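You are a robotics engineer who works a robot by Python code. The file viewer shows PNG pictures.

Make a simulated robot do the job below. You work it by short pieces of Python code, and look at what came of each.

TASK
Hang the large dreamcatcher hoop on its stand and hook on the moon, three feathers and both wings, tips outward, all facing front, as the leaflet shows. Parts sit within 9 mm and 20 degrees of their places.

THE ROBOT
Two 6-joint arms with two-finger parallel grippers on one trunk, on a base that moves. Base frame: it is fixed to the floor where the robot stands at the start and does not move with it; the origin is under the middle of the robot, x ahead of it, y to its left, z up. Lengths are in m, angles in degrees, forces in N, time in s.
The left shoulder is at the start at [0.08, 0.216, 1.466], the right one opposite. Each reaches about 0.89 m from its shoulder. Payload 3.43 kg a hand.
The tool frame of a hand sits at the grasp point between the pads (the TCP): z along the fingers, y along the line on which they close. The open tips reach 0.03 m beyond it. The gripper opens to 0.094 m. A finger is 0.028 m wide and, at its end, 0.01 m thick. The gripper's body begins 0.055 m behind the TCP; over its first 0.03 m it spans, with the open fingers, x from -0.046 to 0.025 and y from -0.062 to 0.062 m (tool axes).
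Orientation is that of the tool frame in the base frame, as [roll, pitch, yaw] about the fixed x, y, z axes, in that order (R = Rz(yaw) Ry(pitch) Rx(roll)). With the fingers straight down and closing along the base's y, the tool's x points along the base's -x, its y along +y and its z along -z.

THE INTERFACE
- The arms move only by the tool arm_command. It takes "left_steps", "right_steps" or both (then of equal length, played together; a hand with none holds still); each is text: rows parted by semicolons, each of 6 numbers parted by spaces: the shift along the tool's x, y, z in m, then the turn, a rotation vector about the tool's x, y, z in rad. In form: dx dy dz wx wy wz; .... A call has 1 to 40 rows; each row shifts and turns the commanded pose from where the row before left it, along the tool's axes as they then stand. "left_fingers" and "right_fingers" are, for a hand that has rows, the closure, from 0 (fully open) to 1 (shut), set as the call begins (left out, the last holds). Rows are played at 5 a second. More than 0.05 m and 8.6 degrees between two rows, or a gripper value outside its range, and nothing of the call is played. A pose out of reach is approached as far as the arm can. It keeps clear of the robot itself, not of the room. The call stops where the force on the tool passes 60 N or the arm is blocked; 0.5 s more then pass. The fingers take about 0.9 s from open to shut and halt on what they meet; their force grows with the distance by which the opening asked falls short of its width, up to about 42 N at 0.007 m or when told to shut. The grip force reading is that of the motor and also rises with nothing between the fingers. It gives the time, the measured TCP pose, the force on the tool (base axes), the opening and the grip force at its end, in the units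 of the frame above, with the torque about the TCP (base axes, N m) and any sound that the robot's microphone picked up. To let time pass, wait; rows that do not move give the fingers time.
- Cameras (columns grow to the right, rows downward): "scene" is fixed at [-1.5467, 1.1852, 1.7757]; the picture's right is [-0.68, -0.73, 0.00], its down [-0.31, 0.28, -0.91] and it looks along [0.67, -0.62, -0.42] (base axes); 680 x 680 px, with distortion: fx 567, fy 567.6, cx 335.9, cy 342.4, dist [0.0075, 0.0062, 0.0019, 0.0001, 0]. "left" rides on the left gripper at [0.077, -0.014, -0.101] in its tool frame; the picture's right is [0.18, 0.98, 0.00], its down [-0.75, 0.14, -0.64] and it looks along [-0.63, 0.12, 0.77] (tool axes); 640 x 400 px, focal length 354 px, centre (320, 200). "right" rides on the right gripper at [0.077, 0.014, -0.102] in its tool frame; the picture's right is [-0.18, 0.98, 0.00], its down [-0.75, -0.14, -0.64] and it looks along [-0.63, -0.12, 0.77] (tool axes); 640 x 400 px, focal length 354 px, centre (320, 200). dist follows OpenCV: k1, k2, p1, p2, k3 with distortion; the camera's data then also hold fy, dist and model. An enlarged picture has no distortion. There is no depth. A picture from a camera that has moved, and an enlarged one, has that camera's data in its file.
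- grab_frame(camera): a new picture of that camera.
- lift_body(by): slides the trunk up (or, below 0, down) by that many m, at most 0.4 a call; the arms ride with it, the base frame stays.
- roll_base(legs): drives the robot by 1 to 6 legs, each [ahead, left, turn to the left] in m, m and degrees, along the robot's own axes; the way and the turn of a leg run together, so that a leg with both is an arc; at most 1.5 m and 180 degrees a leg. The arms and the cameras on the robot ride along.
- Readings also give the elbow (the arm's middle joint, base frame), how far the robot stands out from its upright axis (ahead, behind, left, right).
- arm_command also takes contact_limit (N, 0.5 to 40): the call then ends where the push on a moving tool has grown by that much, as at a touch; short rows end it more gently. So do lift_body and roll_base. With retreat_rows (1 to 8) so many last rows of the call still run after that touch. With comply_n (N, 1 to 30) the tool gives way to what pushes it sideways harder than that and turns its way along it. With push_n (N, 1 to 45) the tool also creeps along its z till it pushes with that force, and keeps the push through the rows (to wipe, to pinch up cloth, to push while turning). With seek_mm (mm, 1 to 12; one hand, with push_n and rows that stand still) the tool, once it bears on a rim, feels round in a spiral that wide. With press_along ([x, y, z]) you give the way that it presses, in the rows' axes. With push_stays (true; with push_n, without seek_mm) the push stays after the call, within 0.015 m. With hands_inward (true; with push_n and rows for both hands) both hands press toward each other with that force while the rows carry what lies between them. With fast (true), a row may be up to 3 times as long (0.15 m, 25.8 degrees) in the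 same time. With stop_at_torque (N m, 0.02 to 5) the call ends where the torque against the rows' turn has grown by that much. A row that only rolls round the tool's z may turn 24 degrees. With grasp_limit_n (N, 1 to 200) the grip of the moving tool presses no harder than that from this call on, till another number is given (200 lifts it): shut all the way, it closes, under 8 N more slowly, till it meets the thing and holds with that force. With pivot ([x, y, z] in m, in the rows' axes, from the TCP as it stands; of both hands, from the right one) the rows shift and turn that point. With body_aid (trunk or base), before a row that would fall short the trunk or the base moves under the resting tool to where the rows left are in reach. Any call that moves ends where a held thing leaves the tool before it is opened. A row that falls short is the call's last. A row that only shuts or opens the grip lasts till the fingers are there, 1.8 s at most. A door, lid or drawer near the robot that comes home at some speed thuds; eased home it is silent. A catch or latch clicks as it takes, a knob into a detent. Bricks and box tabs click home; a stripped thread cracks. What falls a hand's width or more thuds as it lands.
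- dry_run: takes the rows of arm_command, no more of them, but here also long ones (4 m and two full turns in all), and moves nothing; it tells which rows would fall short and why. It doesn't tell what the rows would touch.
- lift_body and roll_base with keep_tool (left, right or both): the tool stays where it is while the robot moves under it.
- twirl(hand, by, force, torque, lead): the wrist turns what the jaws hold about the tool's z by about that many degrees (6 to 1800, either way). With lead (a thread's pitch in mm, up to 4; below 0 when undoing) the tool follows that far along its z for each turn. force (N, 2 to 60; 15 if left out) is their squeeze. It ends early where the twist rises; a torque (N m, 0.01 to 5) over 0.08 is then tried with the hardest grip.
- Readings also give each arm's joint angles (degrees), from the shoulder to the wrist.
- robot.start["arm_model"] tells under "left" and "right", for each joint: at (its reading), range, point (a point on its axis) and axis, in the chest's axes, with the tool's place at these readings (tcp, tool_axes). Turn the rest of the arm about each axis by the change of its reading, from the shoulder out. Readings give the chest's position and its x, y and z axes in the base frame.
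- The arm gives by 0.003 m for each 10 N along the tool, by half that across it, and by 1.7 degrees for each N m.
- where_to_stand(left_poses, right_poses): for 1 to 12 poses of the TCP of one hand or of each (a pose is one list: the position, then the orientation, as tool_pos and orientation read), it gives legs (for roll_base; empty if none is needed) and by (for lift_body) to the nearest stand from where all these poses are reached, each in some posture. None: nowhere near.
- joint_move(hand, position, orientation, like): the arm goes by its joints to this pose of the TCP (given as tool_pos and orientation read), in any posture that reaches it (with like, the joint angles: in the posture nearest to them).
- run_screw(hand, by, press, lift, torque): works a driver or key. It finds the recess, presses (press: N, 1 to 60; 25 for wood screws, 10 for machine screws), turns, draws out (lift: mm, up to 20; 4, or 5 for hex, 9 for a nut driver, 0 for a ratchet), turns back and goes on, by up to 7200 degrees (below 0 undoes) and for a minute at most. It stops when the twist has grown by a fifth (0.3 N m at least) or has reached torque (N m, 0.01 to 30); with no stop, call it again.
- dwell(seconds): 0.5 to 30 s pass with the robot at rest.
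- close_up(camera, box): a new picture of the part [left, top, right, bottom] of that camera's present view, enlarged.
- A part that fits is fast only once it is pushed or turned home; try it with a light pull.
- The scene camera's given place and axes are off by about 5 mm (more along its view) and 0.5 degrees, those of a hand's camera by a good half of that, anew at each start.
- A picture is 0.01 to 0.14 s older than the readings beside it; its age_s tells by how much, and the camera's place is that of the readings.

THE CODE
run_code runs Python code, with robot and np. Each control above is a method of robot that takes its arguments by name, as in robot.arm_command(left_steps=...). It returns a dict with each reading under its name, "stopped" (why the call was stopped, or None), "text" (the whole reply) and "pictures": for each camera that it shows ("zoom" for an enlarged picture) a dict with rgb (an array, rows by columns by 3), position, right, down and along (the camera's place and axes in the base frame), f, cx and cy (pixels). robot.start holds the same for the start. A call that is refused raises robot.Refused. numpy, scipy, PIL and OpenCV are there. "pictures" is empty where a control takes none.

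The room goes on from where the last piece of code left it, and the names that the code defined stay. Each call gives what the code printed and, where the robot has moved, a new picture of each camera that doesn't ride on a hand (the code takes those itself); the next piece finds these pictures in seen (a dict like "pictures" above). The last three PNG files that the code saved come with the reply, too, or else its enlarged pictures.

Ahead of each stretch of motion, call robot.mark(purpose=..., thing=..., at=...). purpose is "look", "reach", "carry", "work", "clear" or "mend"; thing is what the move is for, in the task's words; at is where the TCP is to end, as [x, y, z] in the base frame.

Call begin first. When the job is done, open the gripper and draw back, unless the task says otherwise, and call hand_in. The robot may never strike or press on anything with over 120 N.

Request:
begin()

```text
The code runs in /workdir/runs/start0.
time: 0.0
left_tool_pos: [0.3413, 0.6579, 0.9992]
left_orientation: [179.9, 0.0, 179.9]
left_wrist_force: [-0.2, -0.7, 0.2]
left_moment: [0.01, 0.01, -0.01]
left_gripper_width: 0.094
left_gripper_force: 0.1
left_joint angles: [59.4, 27.0, 0.0, 77.9, 0.0, -104.8, -59.4]
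left_elbow: [0.1805, 0.3847, 1.1607]
right_tool_pos: [0.5008, -0.0756, 0.9986]
right_orientation: [-179.9, 0.0, 179.9]
right_wrist_force: [0.2, 0.4, -0.4]
right_moment: [0.01, -0.02, -0.03]
right_gripper_width: 0.094
right_gripper_force: 0.0
right_joint angles: [-18.5, 15.6, 0.0, 95.3, 0.0, -110.9, 18.5]
right_elbow: [0.2079, -0.1724, 1.1279]
trunk travel left (down, up): [-0.797, 0.043]
robot x, y, heading: [-0.0023, 0.0027, -0.0]
stands out: [0.548, 0.332, 0.72, 0.304]
chest position: [-0.0003, -0.001, 1.4652]
chest axes: [[1.0, 0.0, -0.0002], [0.0, 1.0, -0.0001], [0.0002, 0.0001, 1.0]]
at 0 s; pictures: scene
```

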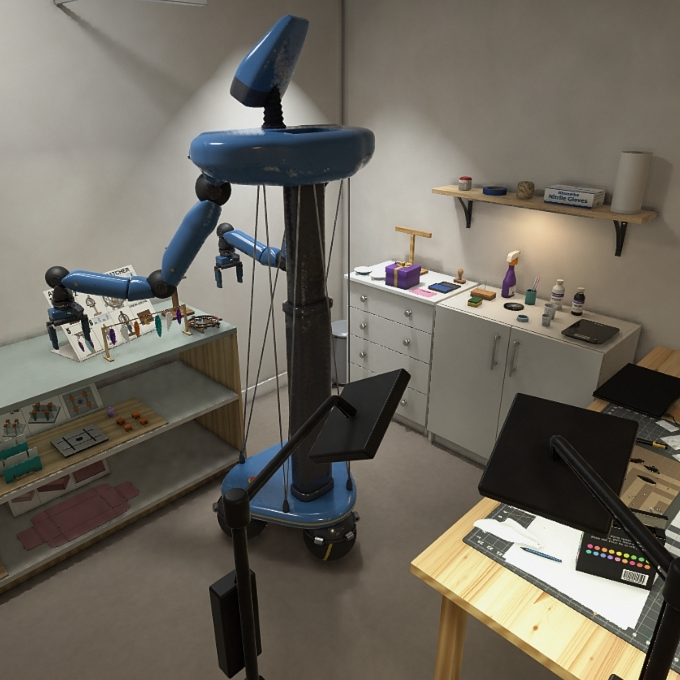

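```python
from PIL import Image
import os
print(robot.start.keys())
print(robot.start["arm_model"])
def save(p,name,scale=1):
    im=Image.fromarray(np.asarray(p['rgb']).astype(np.uint8))
    if scale!=1: im=im.resize((int(im.width*scale),int(im.height*scale)),Image.LANCZOS)
    im.save(name)
z=robot.close_up(camera="scene",box=[30,240,240,390])
print(z['text'])
save(z['pictures']['zoom'],'z.png')
L=robot.grab_frame(camera="left");R=robot.grab_frame(camera="right")
print(L['text'])
save(L['pictures']['left'],'l.png',1.5);save(R['pictures']['right'],'r.png',1.5)
print({k:v for k,v in L['pictures']['left'].items() if k!='rgb'})
```

```text
dict_keys(['stopped', 'text', 'time', 'left_tool_pos', 'left_orientation', 'left_wrist_force', 'left_moment', 'left_gripper_width', 'left_gripper_force', 'left_joint angles', 'left_elbow', 'right_tool_pos', 'right_orientation', 'right_wrist_force', 'right_moment', 'right_gripper_width', 'right_gripper_force', 'right_joint angles', 'right_elbow', 'trunk travel left (down, up)', 'robot x, y, heading', 'stands out', 'chest position', 'chest axes', 'pictures', 'arm_model'])
{'left': {'at': [59.4, 26.98, 0.0, 77.85, 0.0, -104.84, -59.4], 'range': [[-107.0, 107.0], [-66.0, 124.0], [0.0, 0.0], [2.0, 147.0], [-164.0, 164.0], [-115.0, 115.0], [-172.0, 172.0]], 'point': [[0.0797, 0.2154, 0.1021], [0.0797, 0.2154, 0.0003], [0.1048, 0.2579, -0.0966], [0.1803, 0.3854, -0.3059], [0.2351, 0.4781, -0.3156], [0.3414, 0.6578, -0.2603], [0.3414, 0.6578, -0.3303]], 'axis': [[-0.0002, -0.0001, 1.0], [0.8607, -0.5091, 0.0001], [0.0, 0.0, 0.0], [0.8607, -0.5091, 0.0001], [-0.492, -0.832, -0.2563], [0.8607, -0.5091, 0.0001], [-0.0001, -0.0001, 1.0]], 'slides': [False, False, False, False, False, False, False], 'tcp': [0.3414, 0.6578, -0.4653], 'tool_axes': [[-1.0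, -0.0001, -0.0001], [-0.0001, 1.0, 0.0001], [0.0001, 0.0001, -1.0]]}, 'right': {'at': [-18.5, 15.59, 0.0, 95.3, 0.0, -110.89, 18.5], 'range': [[-107.0, 107.0], [-66.0, 124.0], [0.0, 0.0], [2.0, 147.0], [-164.0, 164.0], [-115.0, 115.0], [-172.0, 172.0]], 'point': [[0.0797, -0.2158, 0.1021], [0.0797, -0.2158, 0.0002], [0.1074, -0.2065, -0.1045], [0.2059, -0.1736, -0.3389], [0.3085, -0.1392, -0.3373], [0.4998, -0.0752, -0.2602], [0.4998, -0.0752, -0.3302]], 'axis': [[0.0002, 0.0001, -1.0], [0.3174, -0.9483, -0.0001], [0.0, 0.0, 0.0], [0.3174, -0.9483, -0.0001], [0.8859, 0.2965, 0.3568], [0.3173, -0.9483, 0.0], [0.0003, 0.0001, -1.0]], 'slides': [False, False, False, False, False, False, False], 'tcp': [0.4998, -0.0752, -0.4652], 'tool_axes': [[-1.0, 0.0, -0.0003], [0.0, 1.0, 0.0001], [0.0003, 0.0001, -1.0]]}}
3.25 times; it has an f, cx and cy of its own
taken
{'position': array([0.2635, 0.644 , 1.1013]), 'right': array([-1.838e-01,  9.830e-01,  9.000e-04]), 'down': array([0.7547, 0.1405, 0.6409]), 'along': array([ 0.6298,  0.1184, -0.7677]), 'f': 353.5, 'cx': 320.0, 'cy': 200.0, 'age_s': 0.021}
at 0 s; pictures: z.png, l.png, r.png
```

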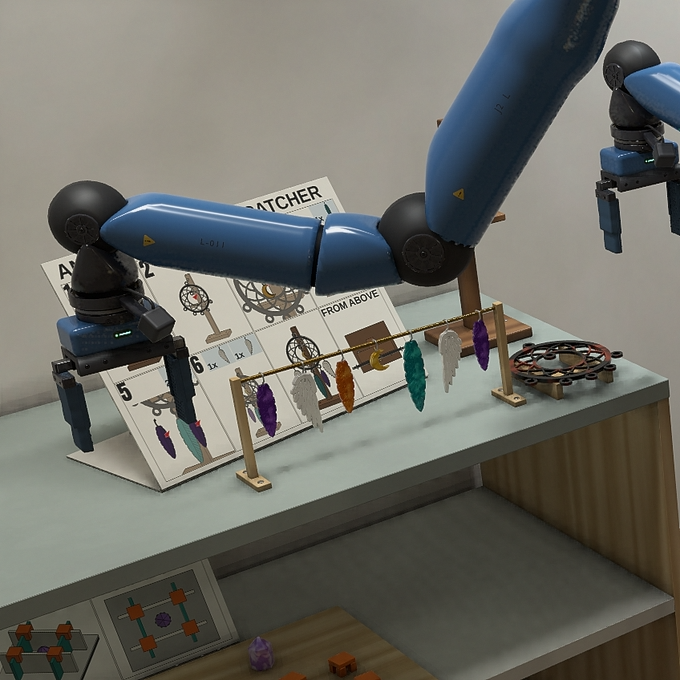

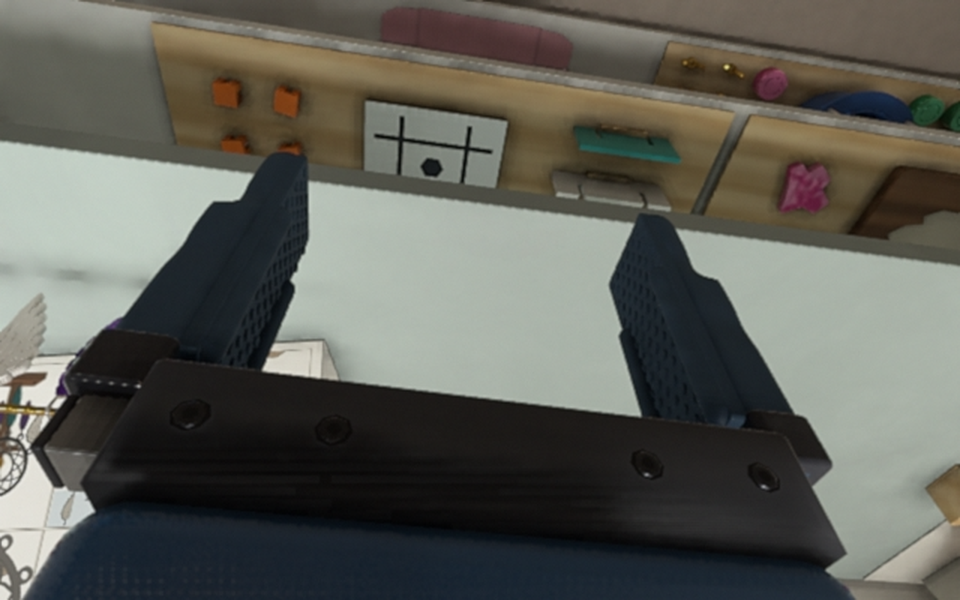

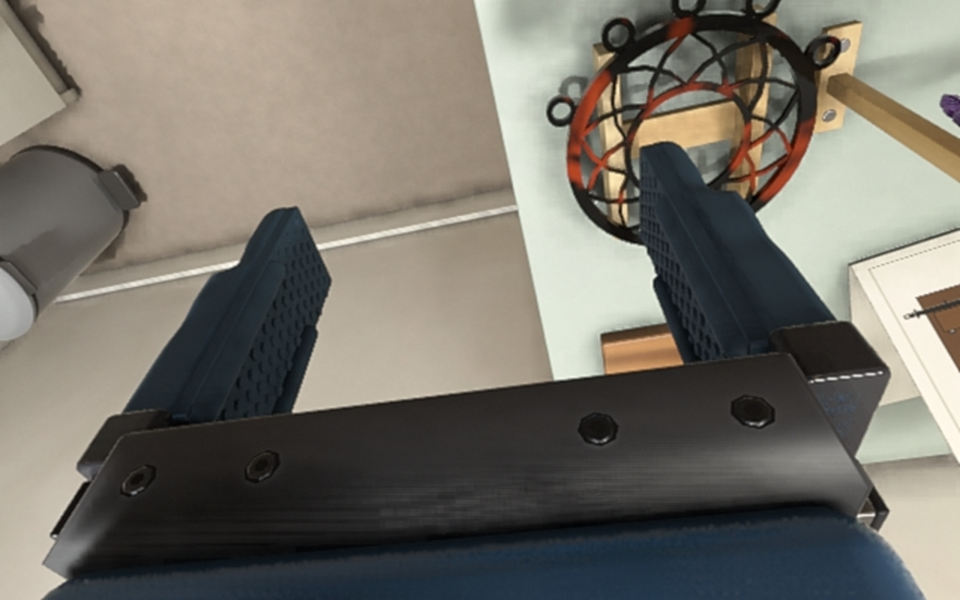

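```python
def zoom(cam,box,name,rot=False):
    z=robot.close_up(camera=cam,box=box)
    p=z['pictures']['zoom']
    im=Image.fromarray(np.asarray(p['rgb']).astype(np.uint8))
    if rot: im=im.rotate(180)
    im.save(name)
    return p
zA=zoom('scene',[40,285,150,395],'a.png')
zB=zoom('scene',[90,280,200,390],'b.png')
zC=zoom('scene',[135,260,245,370],'c.png')
print({k:v for k,v in zA.items() if k!='rgb'})
print({k:v for k,v in robot.start['pictures']['scene'].items() if k!='rgb'})
```

```text
{'position': array([-1.5467,  1.1852,  1.7757]), 'right': array([-0.678, -0.735,  0.   ]), 'down': array([-0.3063,  0.2825, -0.909 ]), 'along': array([ 0.6682, -0.6164, -0.4167]), 'f': 3510.4, 'cx': 1828.7, 'cy': 355.9, 'age_s': 0.052}
{'position': array([-1.5467,  1.1852,  1.7757]), 'right': array([-0.678, -0.735,  0.   ]), 'down': array([-0.3063,  0.2825, -0.909 ]), 'along': array([ 0.6682, -0.6164, -0.4167]), 'f': 567.0, 'cx': 335.9, 'cy': 342.4, 'fy': 567.6, 'dist': array([0.0075, 0.0062, 0.0019, 0.0001, 0.    ]), 'model': 'radial', 'age_s': 0.052}
at 0 s; pictures: a.png, b.png, c.png
```

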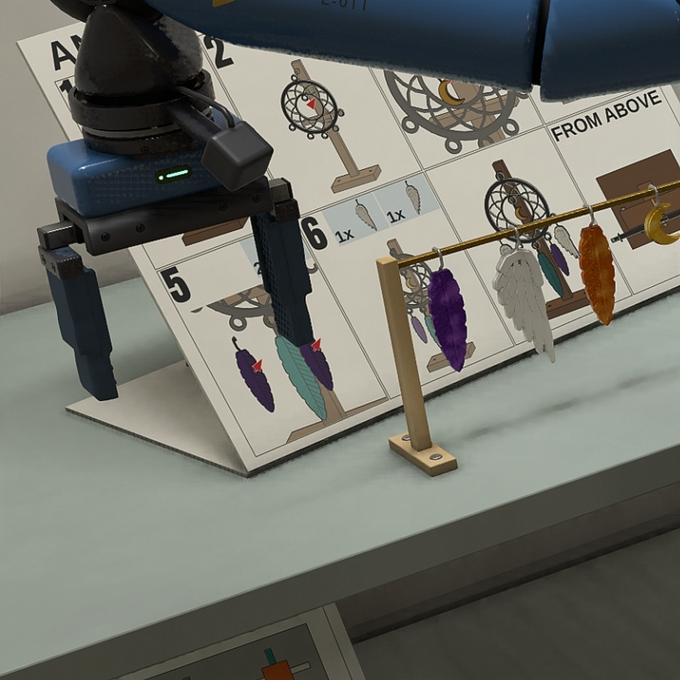

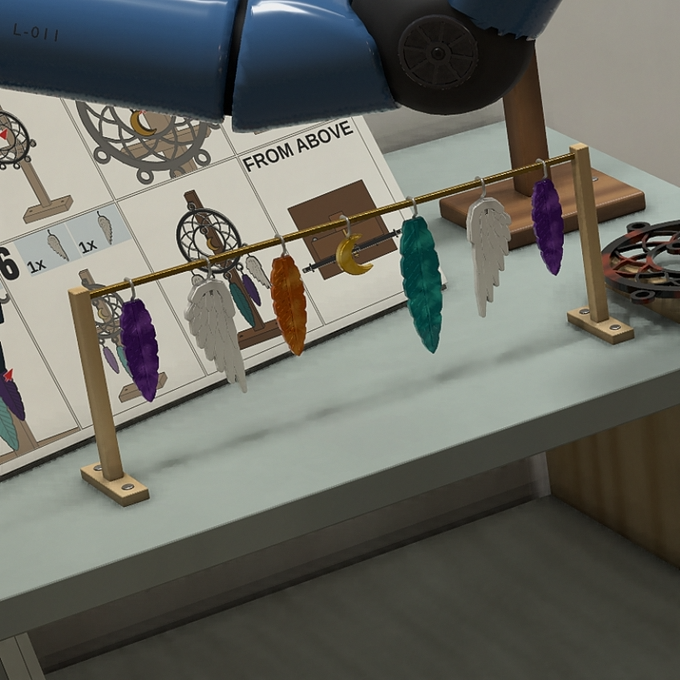

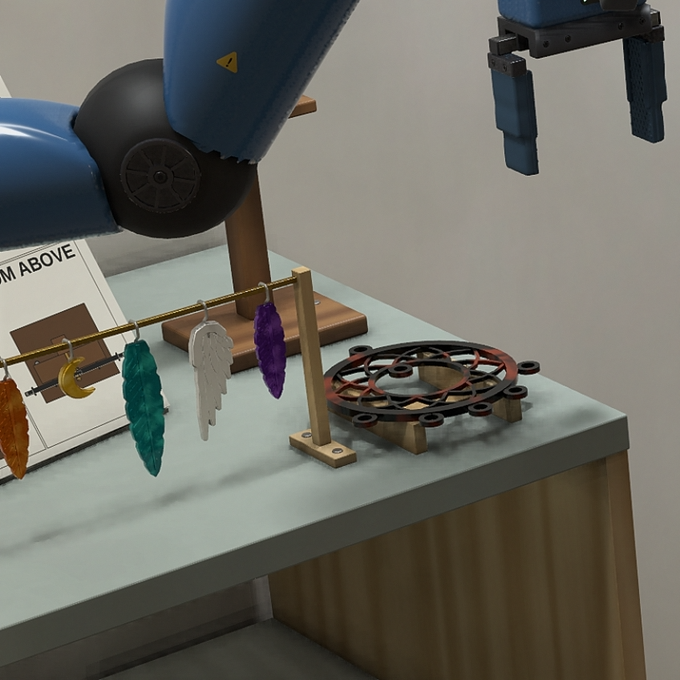

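```python
rA=zoom('right',[340,0,600,170],'a.png')
rB=zoom('right',[380,130,640,330],'b.png')
lA=zoom('left',[0,170,200,400],'c.png',rot=True)
print(rA['rgb'].shape,{k:v for k,v in rA.items() if k!='rgb'})
print(rB['rgb'].shape,{k:v for k,v in rB.items() if k!='rgb'})
```

```text
(400, 640, 3) {'position': array([ 0.4229, -0.0601,  1.1018]), 'right': array([ 1.843e-01,  9.829e-01, -2.000e-04]), 'down': array([ 0.7537, -0.1412,  0.6419]), 'along': array([ 0.6309, -0.1185, -0.7668]), 'f': 831.8, 'cx': -32.9, 'cy': 470.6, 'age_s': 0.029}
(400, 640, 3) {'position': array([ 0.4229, -0.0601,  1.1018]), 'right': array([ 1.843e-01,  9.829e-01, -2.000e-04]), 'down': array([ 0.7537, -0.1412,  0.6419]), 'along': array([ 0.6309, -0.1185, -0.7668]), 'f': 707.1, 'cx': 0.0, 'cy': 140.0, 'age_s': 0.029}
at 0 s; pictures: a.png, b.png, c.png
```

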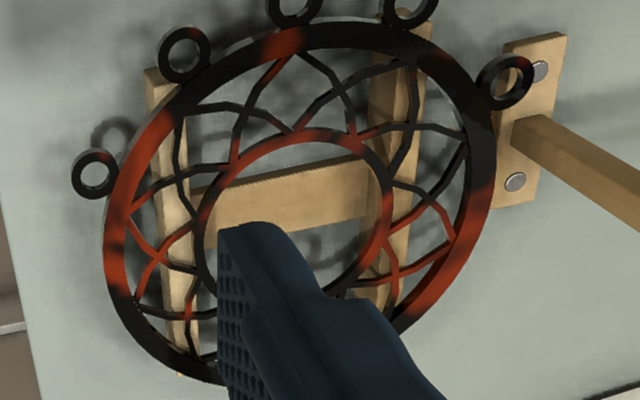

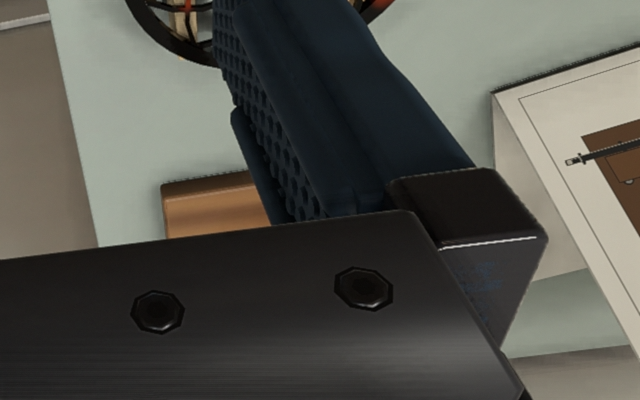

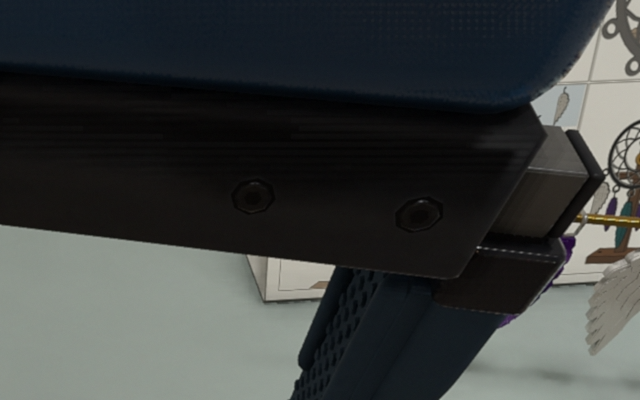

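```python
from scipy.spatial.transform import Rotation as Rot
np.set_printoptions(precision=4,suppress=True,linewidth=150)
def ray(p,u,v):
    d=np.array(p['right'])*(u-p['cx'])/p['f']+np.array(p['down'])*(v-p['cy'])/p.get('fy',p['f'])+np.array(p['along'])
    return np.array(p['position'],float),d/np.linalg.norm(d)
def tri(*obs):
    A=np.zeros((3,3));b=np.zeros(3);rs=[]
    for p,u,v in obs:
        o,d=ray(p,u,v);M=np.eye(3)-np.outer(d,d);A+=M;b+=M@o;rs.append((o,M))
    x=np.linalg.solve(A,b)
    return x,[round(float(np.linalg.norm(M@(x-o))),4) for o,M in rs]
def onplane(p,u,v,ax,val):
    o,d=ray(p,u,v);return o+d*(val-o[ax])/d[ax]
def proj(p,X):
    d=np.array(X)-p['position'];z=d@p['along']
    return np.array([p['cx']+p['f']*(d@p['right'])/z,p['cy']+p.get('fy',p['f'])*(d@p['down'])/z])
print('screw near',tri((rA,537,71),(zC,337,450)))
print('screw far',tri((rA,515,182),(zC,307,436)))
print('eye R',tri((rA,95,173),(zC,528,366)))
print('eye R2',tri((rA,184,54),(zC,516,390)))
print('eye mid',tri((rA,294,4),(zC,480,408)))
print('eye L2',tri((rA,409,4),(zC,431,418)))
print('eye L',tri((rA,503,83),(zC,364,417)))
print('stand base corner',tri((rB,161,184),(zC,367,314)))
```

```text
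screw near (array([0.5392, 0.1228, 0.7881]), [0.0013, 0.0013])
screw far (array([0.5797, 0.1245, 0.7867]), [0.0006, 0.0006])
eye R (array([ 0.5384, -0.0346,  0.8086]), [0.0013, 0.0013])
eye R2 (array([ 0.5047, -0.0031,  0.809 ]), [0.0011, 0.0011])
eye mid (array([0.4969, 0.0314, 0.8073]), [0.001, 0.001])
eye L2 (array([0.5035, 0.0669, 0.8077]), [0.0011, 0.0011])
eye L (array([0.5341, 0.1014, 0.8083]), [0.0019, 0.0019])
stand base corner (array([ 0.7323, -0.0163,  0.7952]), [0.005, 0.005])
at 0 s; pictures: none, as the robot has not moved
```

```python
zt=0.781
print('shelf corner FR',onplane(zC,627,416,2,zt),'front edge',onplane(zC,0,627,2,zt),onplane(zA,0,675,2,zt),'back corner',onplane(zC,226,244,2,zt))
print('shelf right edge (right cam)',onplane(rB,98,246,2,zt),onplane(rB,45,0,2,zt))
print('left foot screws',onplane(zB,128,486,2,0.787),onplane(zB,98,468,2,0.787))
print('right foot screws',onplane(zB,616,326,2,0.787),onplane(zB,585,312,2,0.787))
for n,(u,v) in dict(railL=(92,294),railR=(574,157),postR=(579,146),postL=(79,290),p1=(131,283),p1b=(151,402),w1=(208,261),w1b=(245,392),o=(281,240),ob=(299,355),m=(345,222),mb=(356,275),t=(413,203),tb=(432,353),w2=(481,184),w2b=(484,317),p2=(542,166),p2b=(555,275)).items():
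    print(n,onplane(zB,u,v,0,0.56))
print('stand base',onplane(zC,367,332,2,zt),onplane(zC,163,343,2,zt),onplane(zC,367,314,2,0.795),onplane(zC,163,325,2,0.795),onplane(zB,440,199,2,0.795),onplane(zB,645,193,2,0.795),onplane(zB,570,161,2,0.795))
print('post base',onplane(zC,236,316,2,0.795),onplane(zC,248,320,2,0.795),onplane(zC,272,313,2,0.795))
print('leaflet',onplane(zA,250,475,2,zt),onplane(zA,66,408,2,zt),onplane(zC,168,410,2,zt))
for x in (0.70,0.72,0.74,0.76): print('peg tip',onplane(zC,316,105,0,x))
zD=zoom('scene',[120,235,230,345],'a.png')
```

```text
shelf corner FR [ 0.469  -0.0698  0.781 ] front edge [0.4511 0.4138 0.781 ] [0.4325 0.7712 0.781 ] back corner [ 0.9919 -0.0299  0.781 ]
shelf right edge (right cam) [ 0.791  -0.0617  0.781 ] [ 0.6    -0.0701  0.781 ]
left foot screws [0.5277 0.4775 0.787 ] [0.5664 0.4809 0.787 ]
right foot screws [0.5441 0.1205 0.787 ] [0.5811 0.1241 0.787 ]
railL [0.56   0.4668 0.9067]
railR [0.56   0.1289 0.9115]
postR [0.56   0.1242 0.9184]
postL [0.56   0.4743 0.9116]
p1 [0.56   0.4417 0.907 ]
p1b [0.56   0.4425 0.8239]
w1 [0.56   0.3909 0.9078]
w1b [0.56   0.3812 0.8119]
o [0.56   0.3414 0.9087]
ob [0.56   0.3416 0.8265]
m [0.56   0.297  0.9092]
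mb [0.56   0.2949 0.8707]
t [0.56   0.2486 0.9097]
tb [0.56   0.2501 0.8003]
w2 [0.56   0.199  0.9101]
w2b [0.56   0.2095 0.815 ]
p2 [0.56   0.1533 0.9113]
p2b [0.56   0.1537 0.8304]
stand base [ 0.742  -0.0155  0.781 ] [0.8269 0.1099 0.781 ] [ 0.7427 -0.0175  0.795 ] [0.8273 0.1078 0.795 ] [0.8327 0.1057 0.795 ] [ 0.7382 -0.0151  0.795 ] [ 0.8384 -0.0069  0.795 ]
post base [0.8068 0.0581 0.795 ] [0.793  0.0554 0.795 ] [0.7938 0.0348 0.795 ]
leaflet [0.593  0.5712 0.781 ] [0.775 0.623 0.781] [0.7042 0.1687 0.781 ]
peg tip [0.7    0.0269 0.9818]
peg tip [0.72   0.0165 0.9748]
peg tip [0.74   0.0062 0.9677]
peg tip [ 0.76   -0.0041  0.9606]
at 0 s; pictures: a.png
```

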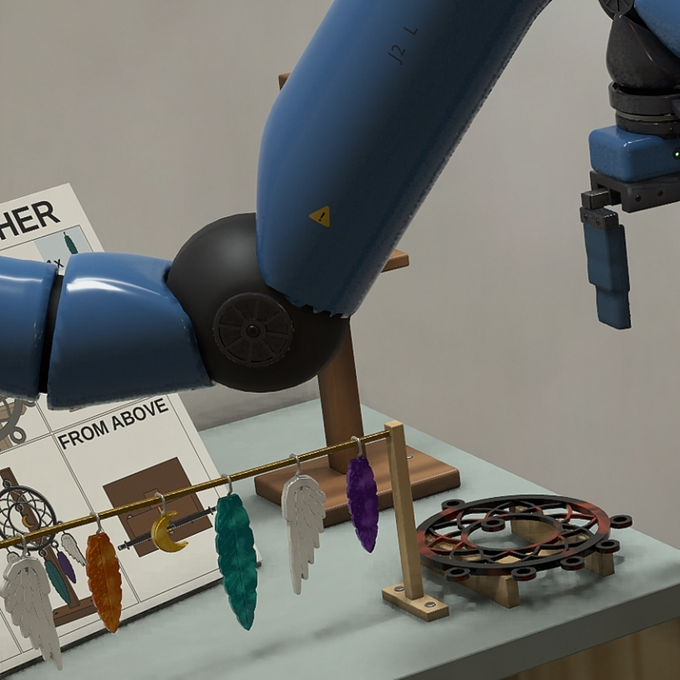

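```python
from scipy.optimize import least_squares
AM=robot.start['arm_model']
state=dict(robot.start)
def upd(r):
    for k,v in r.items():
        if k not in('pictures','text'): state[k]=v
    return r
def chestT():
    return np.array(state['chest position'],float),np.array(state['chest axes'],float).T
def fk(h,q,allp=False,dz=0,dxy=(0,0)):
    m=AM[h];Rm=np.eye(3);t=np.zeros(3);pts=[]
    for i in range(7):
        pts.append(Rm@np.array(m['point'][i])+t)
        a=np.array(m['axis'][i],float)
        if np.linalg.norm(a)<.5: continue
        Ri=Rot.from_rotvec(a/np.linalg.norm(a)*np.radians(q[i]-m['at'][i])).as_matrix();p=np.array(m['point'][i])
        t=Rm@(p-Ri@p)+t;Rm=Rm@Ri
    c,C=chestT();c=c+np.array([dxy[0],dxy[1],dz])
    P=C@(Rm@np.array(m['tcp'])+t)+c;Rr=C@Rm@np.array(m['tool_axes']).T
    if allp: return P,Rr,[C@p+c for p in pts]
    return P,Rr
IDX=[0,1,3,4,5,6]
def ik(h,P,Rr,q0,dz=0,dxy=(0,0)):
    rg=np.array(AM[h]['range'])[IDX]
    def f(x):
        q=np.zeros(7);q[IDX]=x;p,r=fk(h,q,dz=dz,dxy=dxy)
        return np.r_[(p-P)*5,Rot.from_matrix(r@Rr.T).as_rotvec()]
    x0=np.clip(np.array(q0,float)[IDX],rg[:,0]+.01,rg[:,1]-.01)
    s=least_squares(f,x0,bounds=(rg[:,0],rg[:,1]),x_scale=50)
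    q=np.zeros(7);q[IDX]=s.x
    return q,np.linalg.norm(s.fun)
def ik_all(h,P,Rr,dz=0,dxy=(0,0)):
    out=[]
    for j5 in(-120,0,120):
      for j6 in(-50,50):
        for j7 in(-120,120):
            q,e=ik(h,P,Rr,[0,20,0,80,j5,j6,j7],dz,dxy)
            if e<3e-3 and not any(np.abs(q-o).max()<3 for o in out): out.append(q)
    return out
def Rtool(pitch,yaw=0,roll=0,up=True):
    # fingers ahead, pitched down by pitch; up: camera above the fingers
    B=np.array([[0,0,1],[0,-1,0],[1,0,0]],float) if up else np.array([[0,0,1],[0,1,0],[-1,0,0]],float)
    return Rot.from_euler('z',yaw,degrees=True).as_matrix()@Rot.from_euler('y',pitch,degrees=True).as_matrix()@B@Rot.from_euler('z',roll,degrees=True).as_matrix()
def rpy(Rr): return Rot.from_matrix(Rr).as_euler('xyz',degrees=True)
def pose(h):
    return np.array(state[h+'_tool_pos'],float),Rot.from_euler('xyz',state[h+'_orientation'],degrees=True).as_matrix()
print(fk('left',state['left_joint angles']))
import warnings;warnings.filterwarnings('ignore')
for dz in (0,-0.2):
  for pitch in (0,25):
    for P in ([0.45,0.38,1.03],[0.55,0.44,0.87],[0.55,0.30,0.87],[0.55,0.2,0.87],[0.55,0.15,0.87],[0.74,0.04,0.88],[0.74,-0.03,0.92]):
        print(dz,pitch,P,[np.round(q).astype(int).tolist() for q in ik_all('left',np.array(P),Rtool(pitch),dz)])
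```

```text
(array([0.3412, 0.6571, 1.0002]), array([[-1.    , -0.0001,  0.0009],
       [-0.0001,  1.    ,  0.0017],
       [-0.0009,  0.0017, -1.    ]]))
0 0 [0.45, 0.38, 1.03] [[45, -18, 0, 100, -82, 45, -101], [45, -18, 0, 100, 98, -46, 79]]
0 0 [0.55, 0.44, 0.87] []
0 0 [0.55, 0.3, 0.87] [[18, 4, 0, 45, -26, 44, -161], [18, 4, 0, 45, 154, -44, 19]]
0 0 [0.55, 0.2, 0.87] []
0 0 [0.55, 0.15, 0.87] [[-14, 3, 0, 46, -160, -43, -15], [-14, 3, 0, 46, 20, 43, 165]]
0 0 [0.74, 0.04, 0.88] []
0 0 [0.74, -0.03, 0.92] []
0 25 [0.45, 0.38, 1.03] [[42, -17, 0, 115, 50, -53, 124], [42, -17, 0, 115, -130, 53, -56]]
0 25 [0.55, 0.44, 0.87] [[38, 7, 0, 60, -102, 35, -93], [38, 7, 0, 60, 78, -35, 86]]
0 25 [0.55, 0.3, 0.87] [[17, -4, 0, 74, -110, 16, -76], [17, -4, 0, 74, 70, -16, 104]]
0 25 [0.55, 0.2, 0.87] [[-3, -6, 0, 76, -29, -5, -150], [-3, -6, 0, 76, 151, 5, 30]]
0 25 [0.55, 0.15, 0.87] [[-13, -5, 0, 75, -66, -13, -110], [-13, -5, 0, 75, 114, 13, 71]]
0 25 [0.74, 0.04, 0.88] []
0 25 [0.74, -0.03, 0.92] []
-0.2 0 [0.45, 0.38, 1.03] [[45, -15, 0, 135, -116, 52, -51], [45, -15, 0, 135, 64, -52, 129]]
-0.2 0 [0.55, 0.44, 0.87] [[40, -1, 0, 92, -91, 40, -89], [40, -1, 0, 92, 89, -40, 91]]
-0.2 0 [0.55, 0.3, 0.87] [[18, -12, 0, 103, -92, 18, -88], [18, -12, 0, 103, 88, -18, 92]]
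-0.2 0 [0.55, 0.2, 0.87] [[-3, -14, 0, 104, -83, -3, -97], [-3, -14, 0, 104, 97, 3, 83]]
-0.2 0 [0.55, 0.15, 0.87] [[-14, -13, 0, 103, -88, -14, -92], [-14, -13, 0, 103, 92, 14, 88]]
-0.2 0 [0.74, 0.04, 0.88] [[-21, 23, 0, 62, -103, -22, -76], [-21, 23, 0, 62, 77, 22, 104]]
-0.2 0 [0.74, -0.03, 0.92] [[-28, 27, 0, 62, -91, -28, -89], [-28, 27, 0, 62, 89, 28, 91]]
-0.2 25 [0.45, 0.38, 1.03] [[42, -4, 0, 143, 38, -83, 154], [42, -4, 0, 143, -142, 83, -26]]
-0.2 25 [0.55, 0.44, 0.87] [[38, 2, 0, 104, -137, 56, -46], [38, 2, 0, 104, 43, -56, 134]]
-0.2 25 [0.55, 0.3, 0.87] [[17, -9, 0, 115, 22, -45, 157], [17, -9, 0, 115, -158, 45, -23]]
-0.2 25 [0.55, 0.2, 0.87] []
-0.2 25 [0.55, 0.15, 0.87] [[-13, -9, 0, 116, -17, -43, -162], [-13, -9, 0, 116, 163, 43, 18]]
-0.2 25 [0.74, 0.04, 0.88] [[-20, 25, 0, 74, -29, -39, -148], [-20, 25, 0, 74, 151, 39, 32]]
-0.2 25 [0.74, -0.03, 0.92] [[-27, 31, 0, 72, -35, -46, -142], [-27, 31, 0, 72, 145, 46, 38]]
at 0 s; pictures: none, as the robot has not moved
```

```python
from scipy.spatial.transform import Slerp
from scipy.interpolate import PchipInterpolator, CubicSpline
def RA(pitch,yaw=0,roll=0): return Rtool(pitch,yaw,roll,up=False)
def path(P0,R0,wps,n=None,v=0.16,w=28,ease=True,rnd=0.02):
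    # poses along a polyline with rounded corners, eased in and out
    Ps=[np.array(P0,float)]+[np.array(p,float) for p,_ in wps];Rs=[R0]+[r for _,r in wps]
    d=[max(np.linalg.norm(Ps[i+1]-Ps[i])/v,np.degrees(Rot.from_matrix(Rs[i].T@Rs[i+1]).magnitude())/w,1e-3) for i in range(len(wps))]
    T=np.r_[0,np.cumsum(d)]
    if n is None: n=int(min(40,max(2,np.ceil(T[-1]*5*1.25+1))))
    u=np.arange(1,n+1)/n
    if ease:
        a=0.2;vm=1/(1-a)
        u=np.where(u<a,vm*u*u/(2*a),np.where(u>1-a,1-vm*(1-u)**2/(2*a),vm*(u-a/2)))
    s=np.clip(u*T[-1],0,T[-1])
    Pi=PchipInterpolator(T,np.array(Ps))(s) if len(wps)>1 else Ps[0]+np.outer(s/T[-1],Ps[1]-Ps[0])
    Ri=Slerp(T,Rot.from_matrix(np.array(Rs)))(s).as_matrix()
    return list(zip(Pi,Ri))
def rows(P0,R0,ps):
    out=[]
    for P,Rr in ps:
        d=R0.T@(P-P0);wv=Rot.from_matrix(R0.T@Rr).as_rotvec()
        out.append(' '.join('%.5f'%x for x in np.r_[d,wv]));P0,R0=P,Rr
    return '; '.join(out)
def brief(r,hs=('left','right')):
    print('t',r.get('time'),'stopped',r.get('stopped'))
    for h in hs:
        print(h,r[h+'_tool_pos'],r[h+'_orientation'],'F',r[h+'_wrist_force'],'w',r[h+'_gripper_width'],'g',r[h+'_gripper_force'],'q',r[h+'_joint angles'])
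    for l in r['text'].split('\n'):
        if 'sound' in l or 'heard' in l or 'microphone' in l or 'short' in l: print(l)
def move(left=None,right=None,lf=None,rf=None,n=None,dry=False,v=0.16,w=28,ease=True,hold=0,**kw):
    a={};pl={}
    for h,wp in(('left',left),('right',right)):
        if wp is not None: pl[h]=wp
    if n is None: n=max(len(path(*pose(h),wp,None,v,w,ease)) for h,wp in pl.items())
    for h,wp in pl.items():
        ps=path(*pose(h),wp,n,v,w,ease);ps+= [ps[-1]]*hold
        a[h+'_steps']=rows(*pose(h),ps)
    if dry:
        print(n,robot.dry_run(**a)['text']);return
    if lf is not None:a['left_fingers']=lf
    if rf is not None:a['right_fingers']=rf
    r=upd(robot.arm_command(**a,**kw));brief(r,tuple(pl));return r
print('leaflet top',[onplane(zA,16,41,0,x) for x in(0.72,0.75,0.78)],[onplane(zD,69,183,0,x) for x in(0.83,0.86,0.89)])
print('post top',onplane(zD,279,75,0,0.81),'cross',onplane(zD,409,259,0,0.79))
move(left=[([0.42,0.34,1.04],RA(50,-15))],right=[([0.555,0.005,1.0],RA(90))],dry=True)
```

```text
leaflet top [array([0.72  , 0.6169, 1.0493]), array([0.75  , 0.6094, 1.0396]), array([0.78  , 0.6018, 1.03  ])] [array([0.83  , 0.2148, 1.049 ]), array([0.86  , 0.2026, 1.0398]), array([0.89  , 0.1903, 1.0306])]
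post top [0.81   0.0559 1.1022] cross [ 0.79   -0.0197  0.9504]
14 every row is in reach
at 0 s; pictures: scene
```

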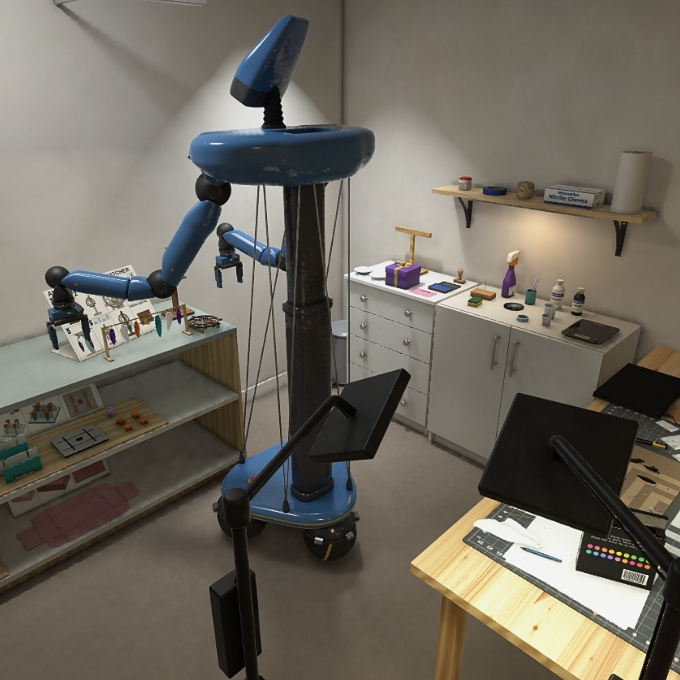

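```python
robot.mark(purpose="reach",thing="large dreamcatcher hoop",at=[0.555,-0.015,1.0])
r=move(left=[([0.42,0.32,1.04],RA(50,0))],right=[([0.555,-0.015,1.0],RA(90))])
def grab(cam,name=None,rot=True,scale=1.5):
    p=robot.grab_frame(camera=cam)['pictures'][cam]
    if name:
        im=Image.fromarray(np.asarray(p['rgb']).astype(np.uint8))
        if rot: im=im.rotate(180)
        im.resize((int(im.width*scale),int(im.height*scale)),Image.LANCZOS).save(name)
    return p
L1=grab('left','l.png',scale=2);R1=grab('right','r.png',scale=2)
s1=zoom('scene',[30,240,240,390],'z.png')
```

```text
t 3.4 stopped None
left [0.4211, 0.3184, 1.0409] [-180.0, 39.9, -179.7] F [0.5, -0.5, -0.4] w 0.094 g 0.1 q [26.2, -17.5, 0.0, 130.5, 16.7, -76.5, -24.5]
right [0.5539, -0.0147, 1.0008] [-179.9, 0.0, 179.9] F [0.1, -0.3, 0.3] w 0.094 g 0.0 q [-23.0, 27.2, 0.0, 77.9, 0.0, -105.1, 23.0]
at 3 s; pictures: scene, l.png, r.png, z.png
```

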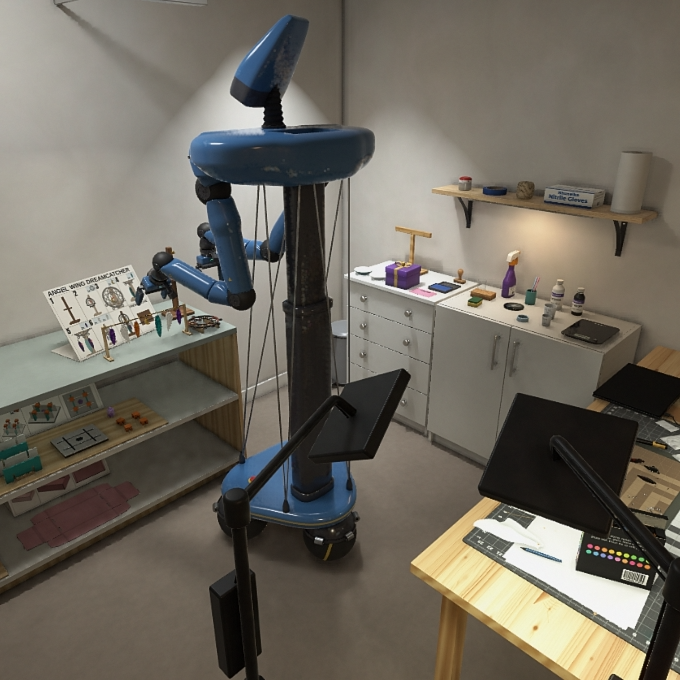

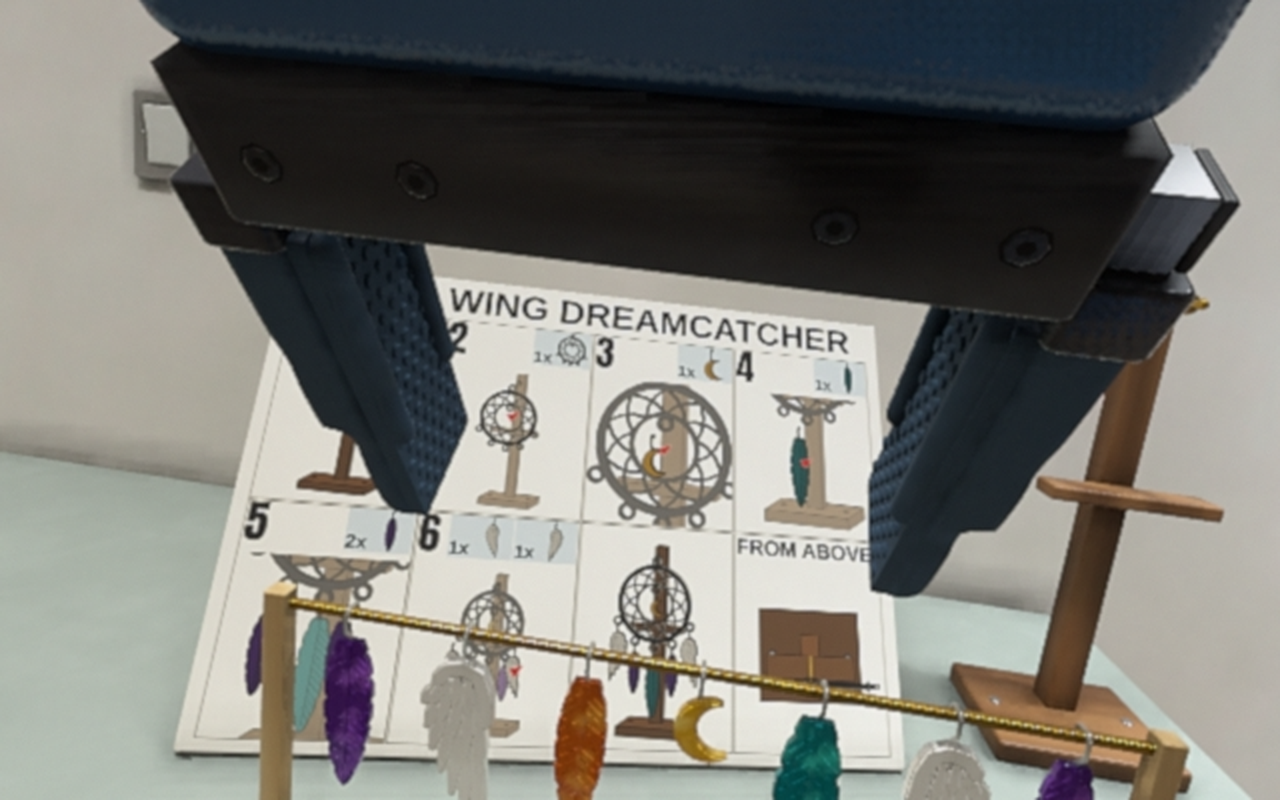

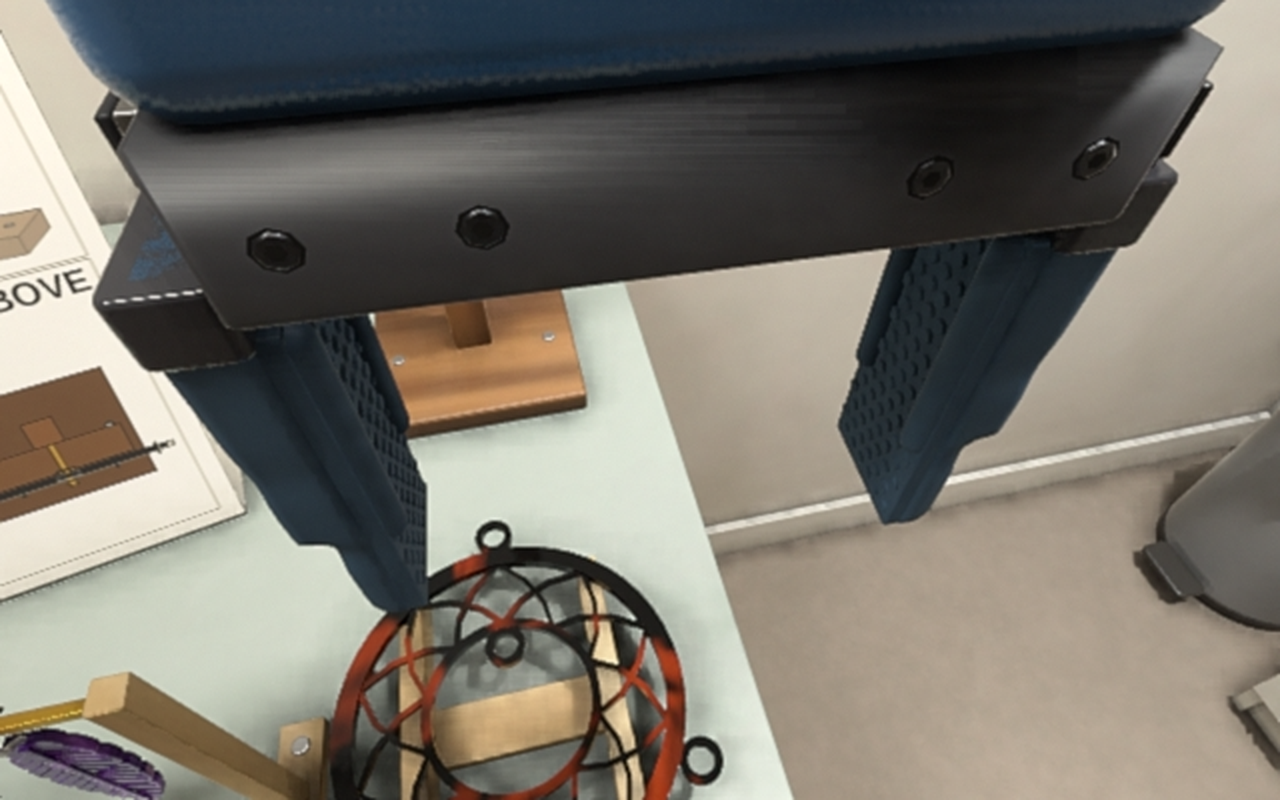

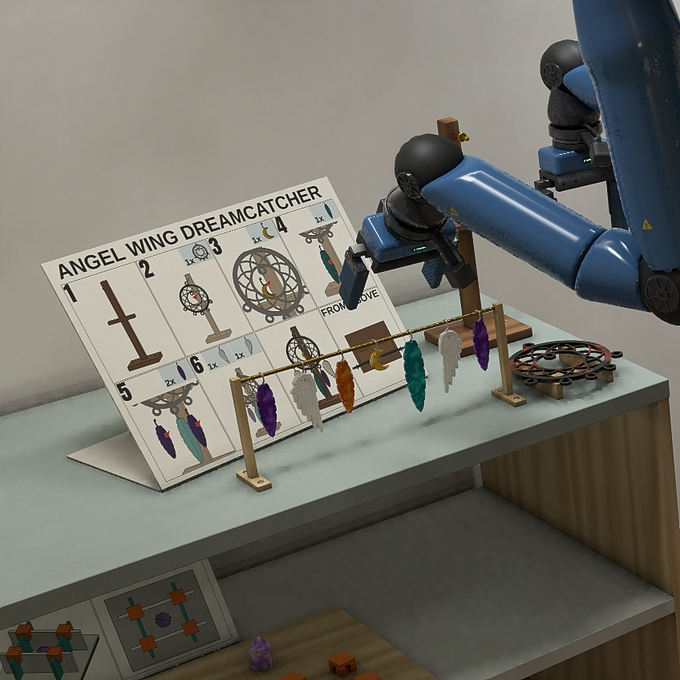

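```python
def zr(cam,box,name,k=2,scale=1.5):
    # box given in the turned picture, enlarged k times
    l,t,r_,b=[x/k for x in box]
    z=robot.close_up(camera=cam,box=[640-r_,400-b,640-l,400-t])['pictures']['zoom']
    return flip(z,name,scale)
def flip(z,name=None,scale=1.5):
    H,W=z['rgb'].shape[:2]
    im=Image.fromarray(np.asarray(z['rgb']).astype(np.uint8)).rotate(180).resize((int(W*scale),int(H*scale)),Image.LANCZOS)
    if name: im.save(name)
    return dict(rgb=np.asarray(im),position=np.array(z['position']),right=-np.array(z['right']),down=-np.array(z['down']),along=np.array(z['along']),f=z['f']*scale,cx=(W-z['cx'])*scale,cy=(H-z['cy'])*scale)
a=zr('left',[440,320,880,540],'a.png',scale=2)
b=zr('left',[420,510,760,750],'b.png',scale=2)
c=zr('left',[560,520,900,750],'c.png',scale=2)
```

```text
at 3 s; pictures: a.png, b.png, c.png
```

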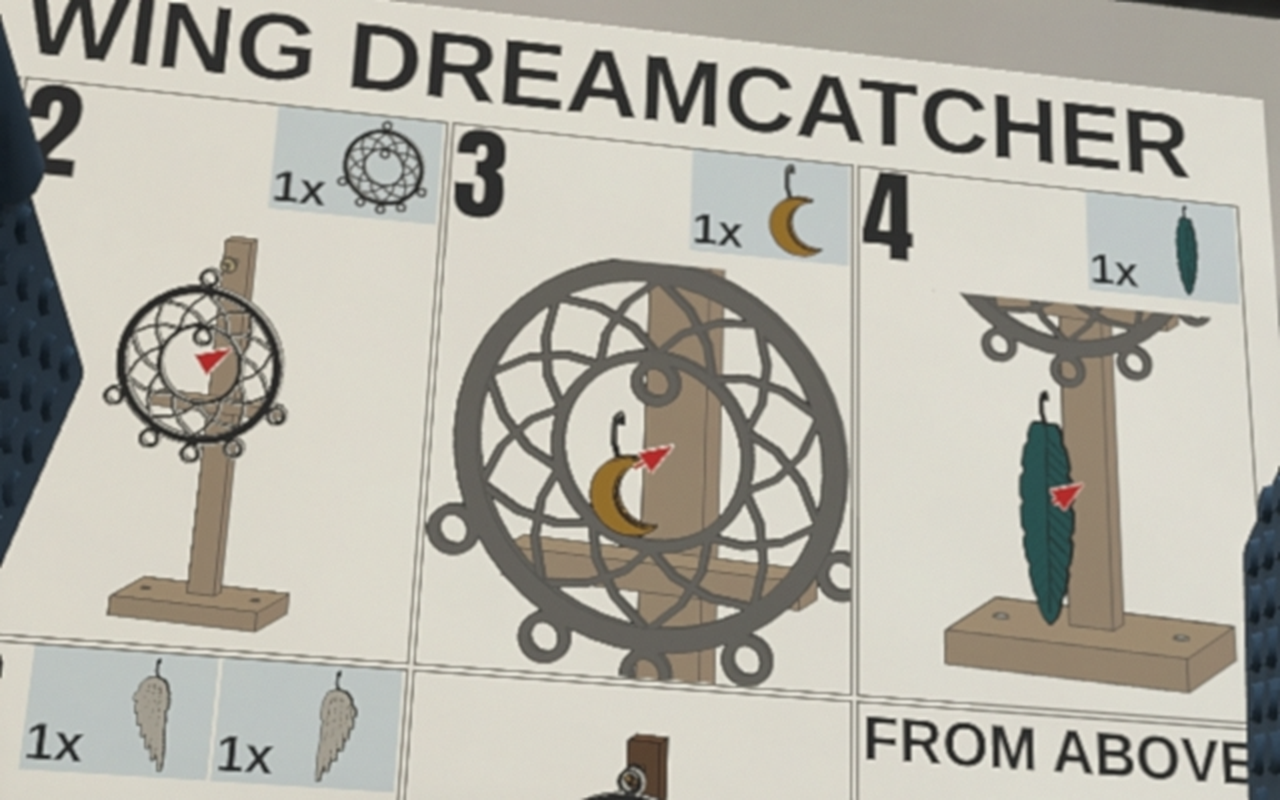

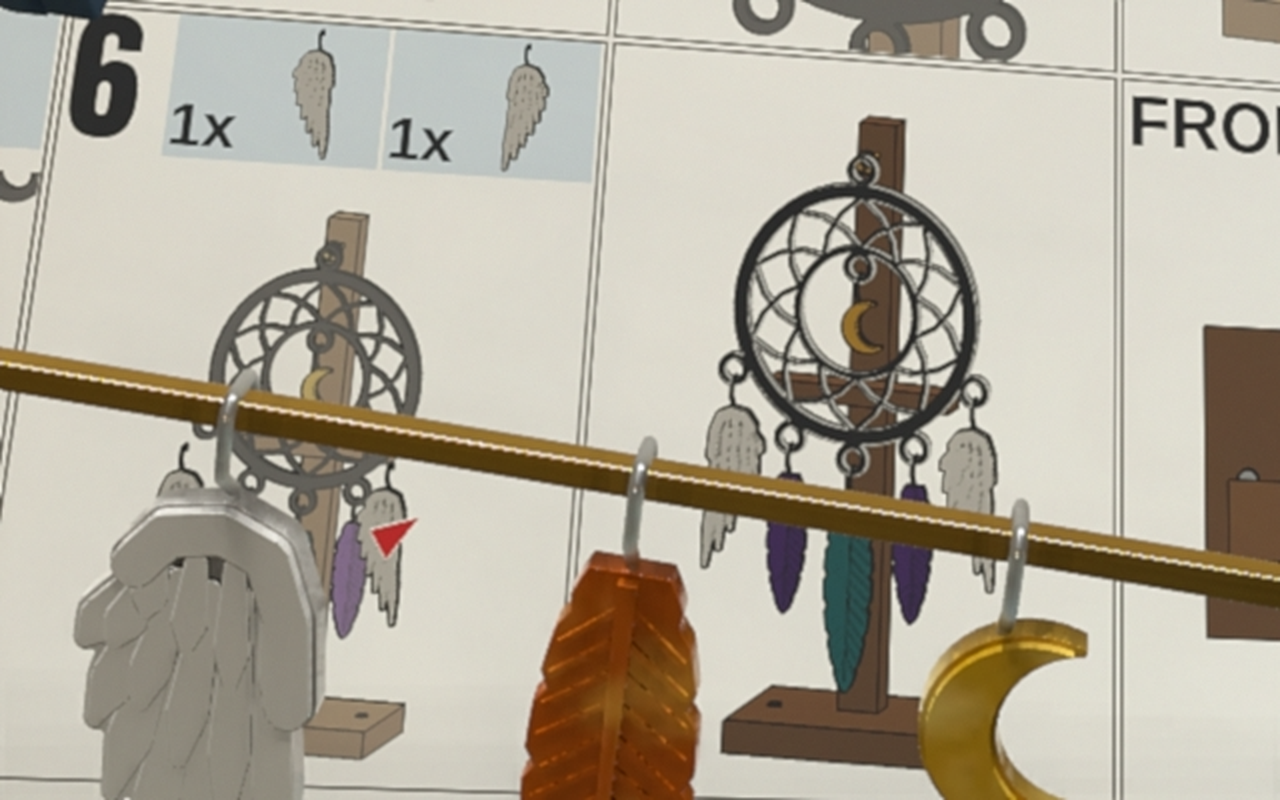

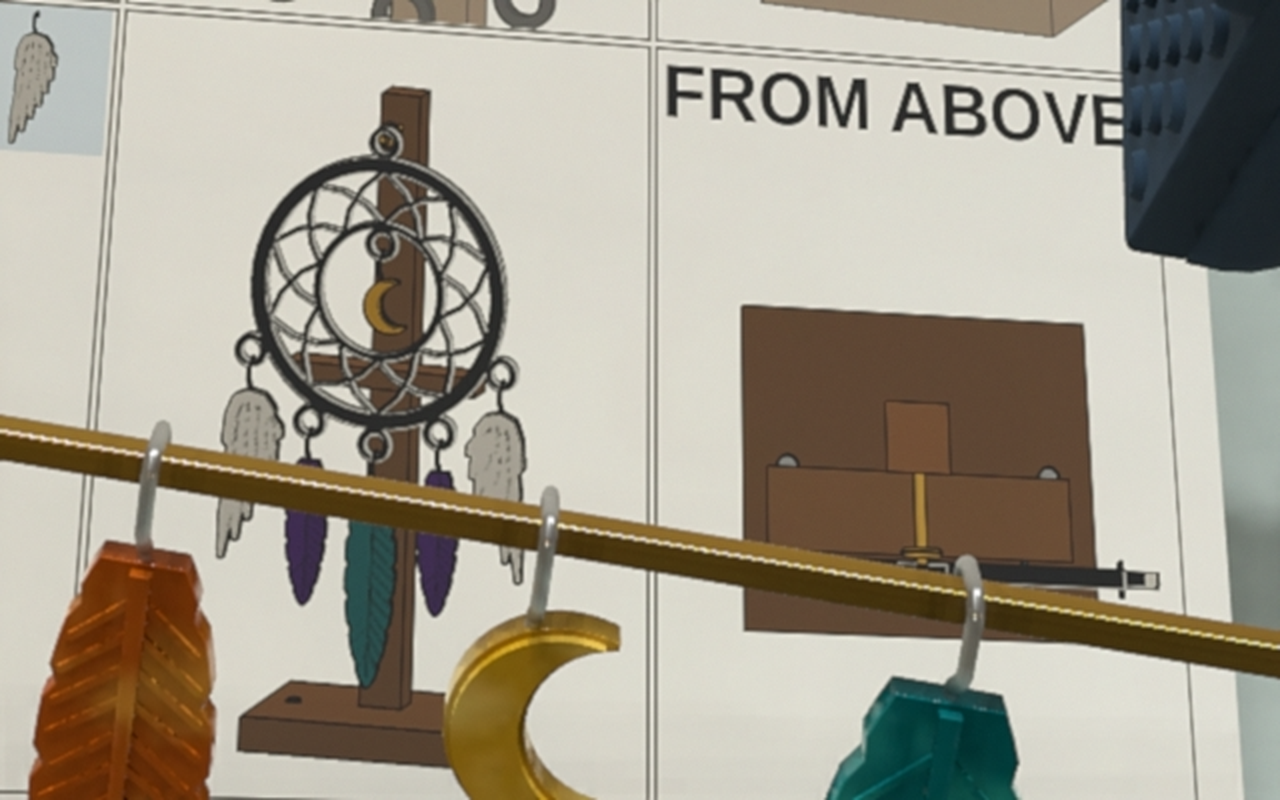

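```python
hk1=zr('left',[930,670,1144,800],'a.png',scale=2)
pg1=zr('left',[1066,250,1280,384],'b.png',scale=2)
pg2=zoom('scene',[150,260,190,300],'c.png')
```

```text
at 3 s; pictures: a.png, b.png, c.png
```

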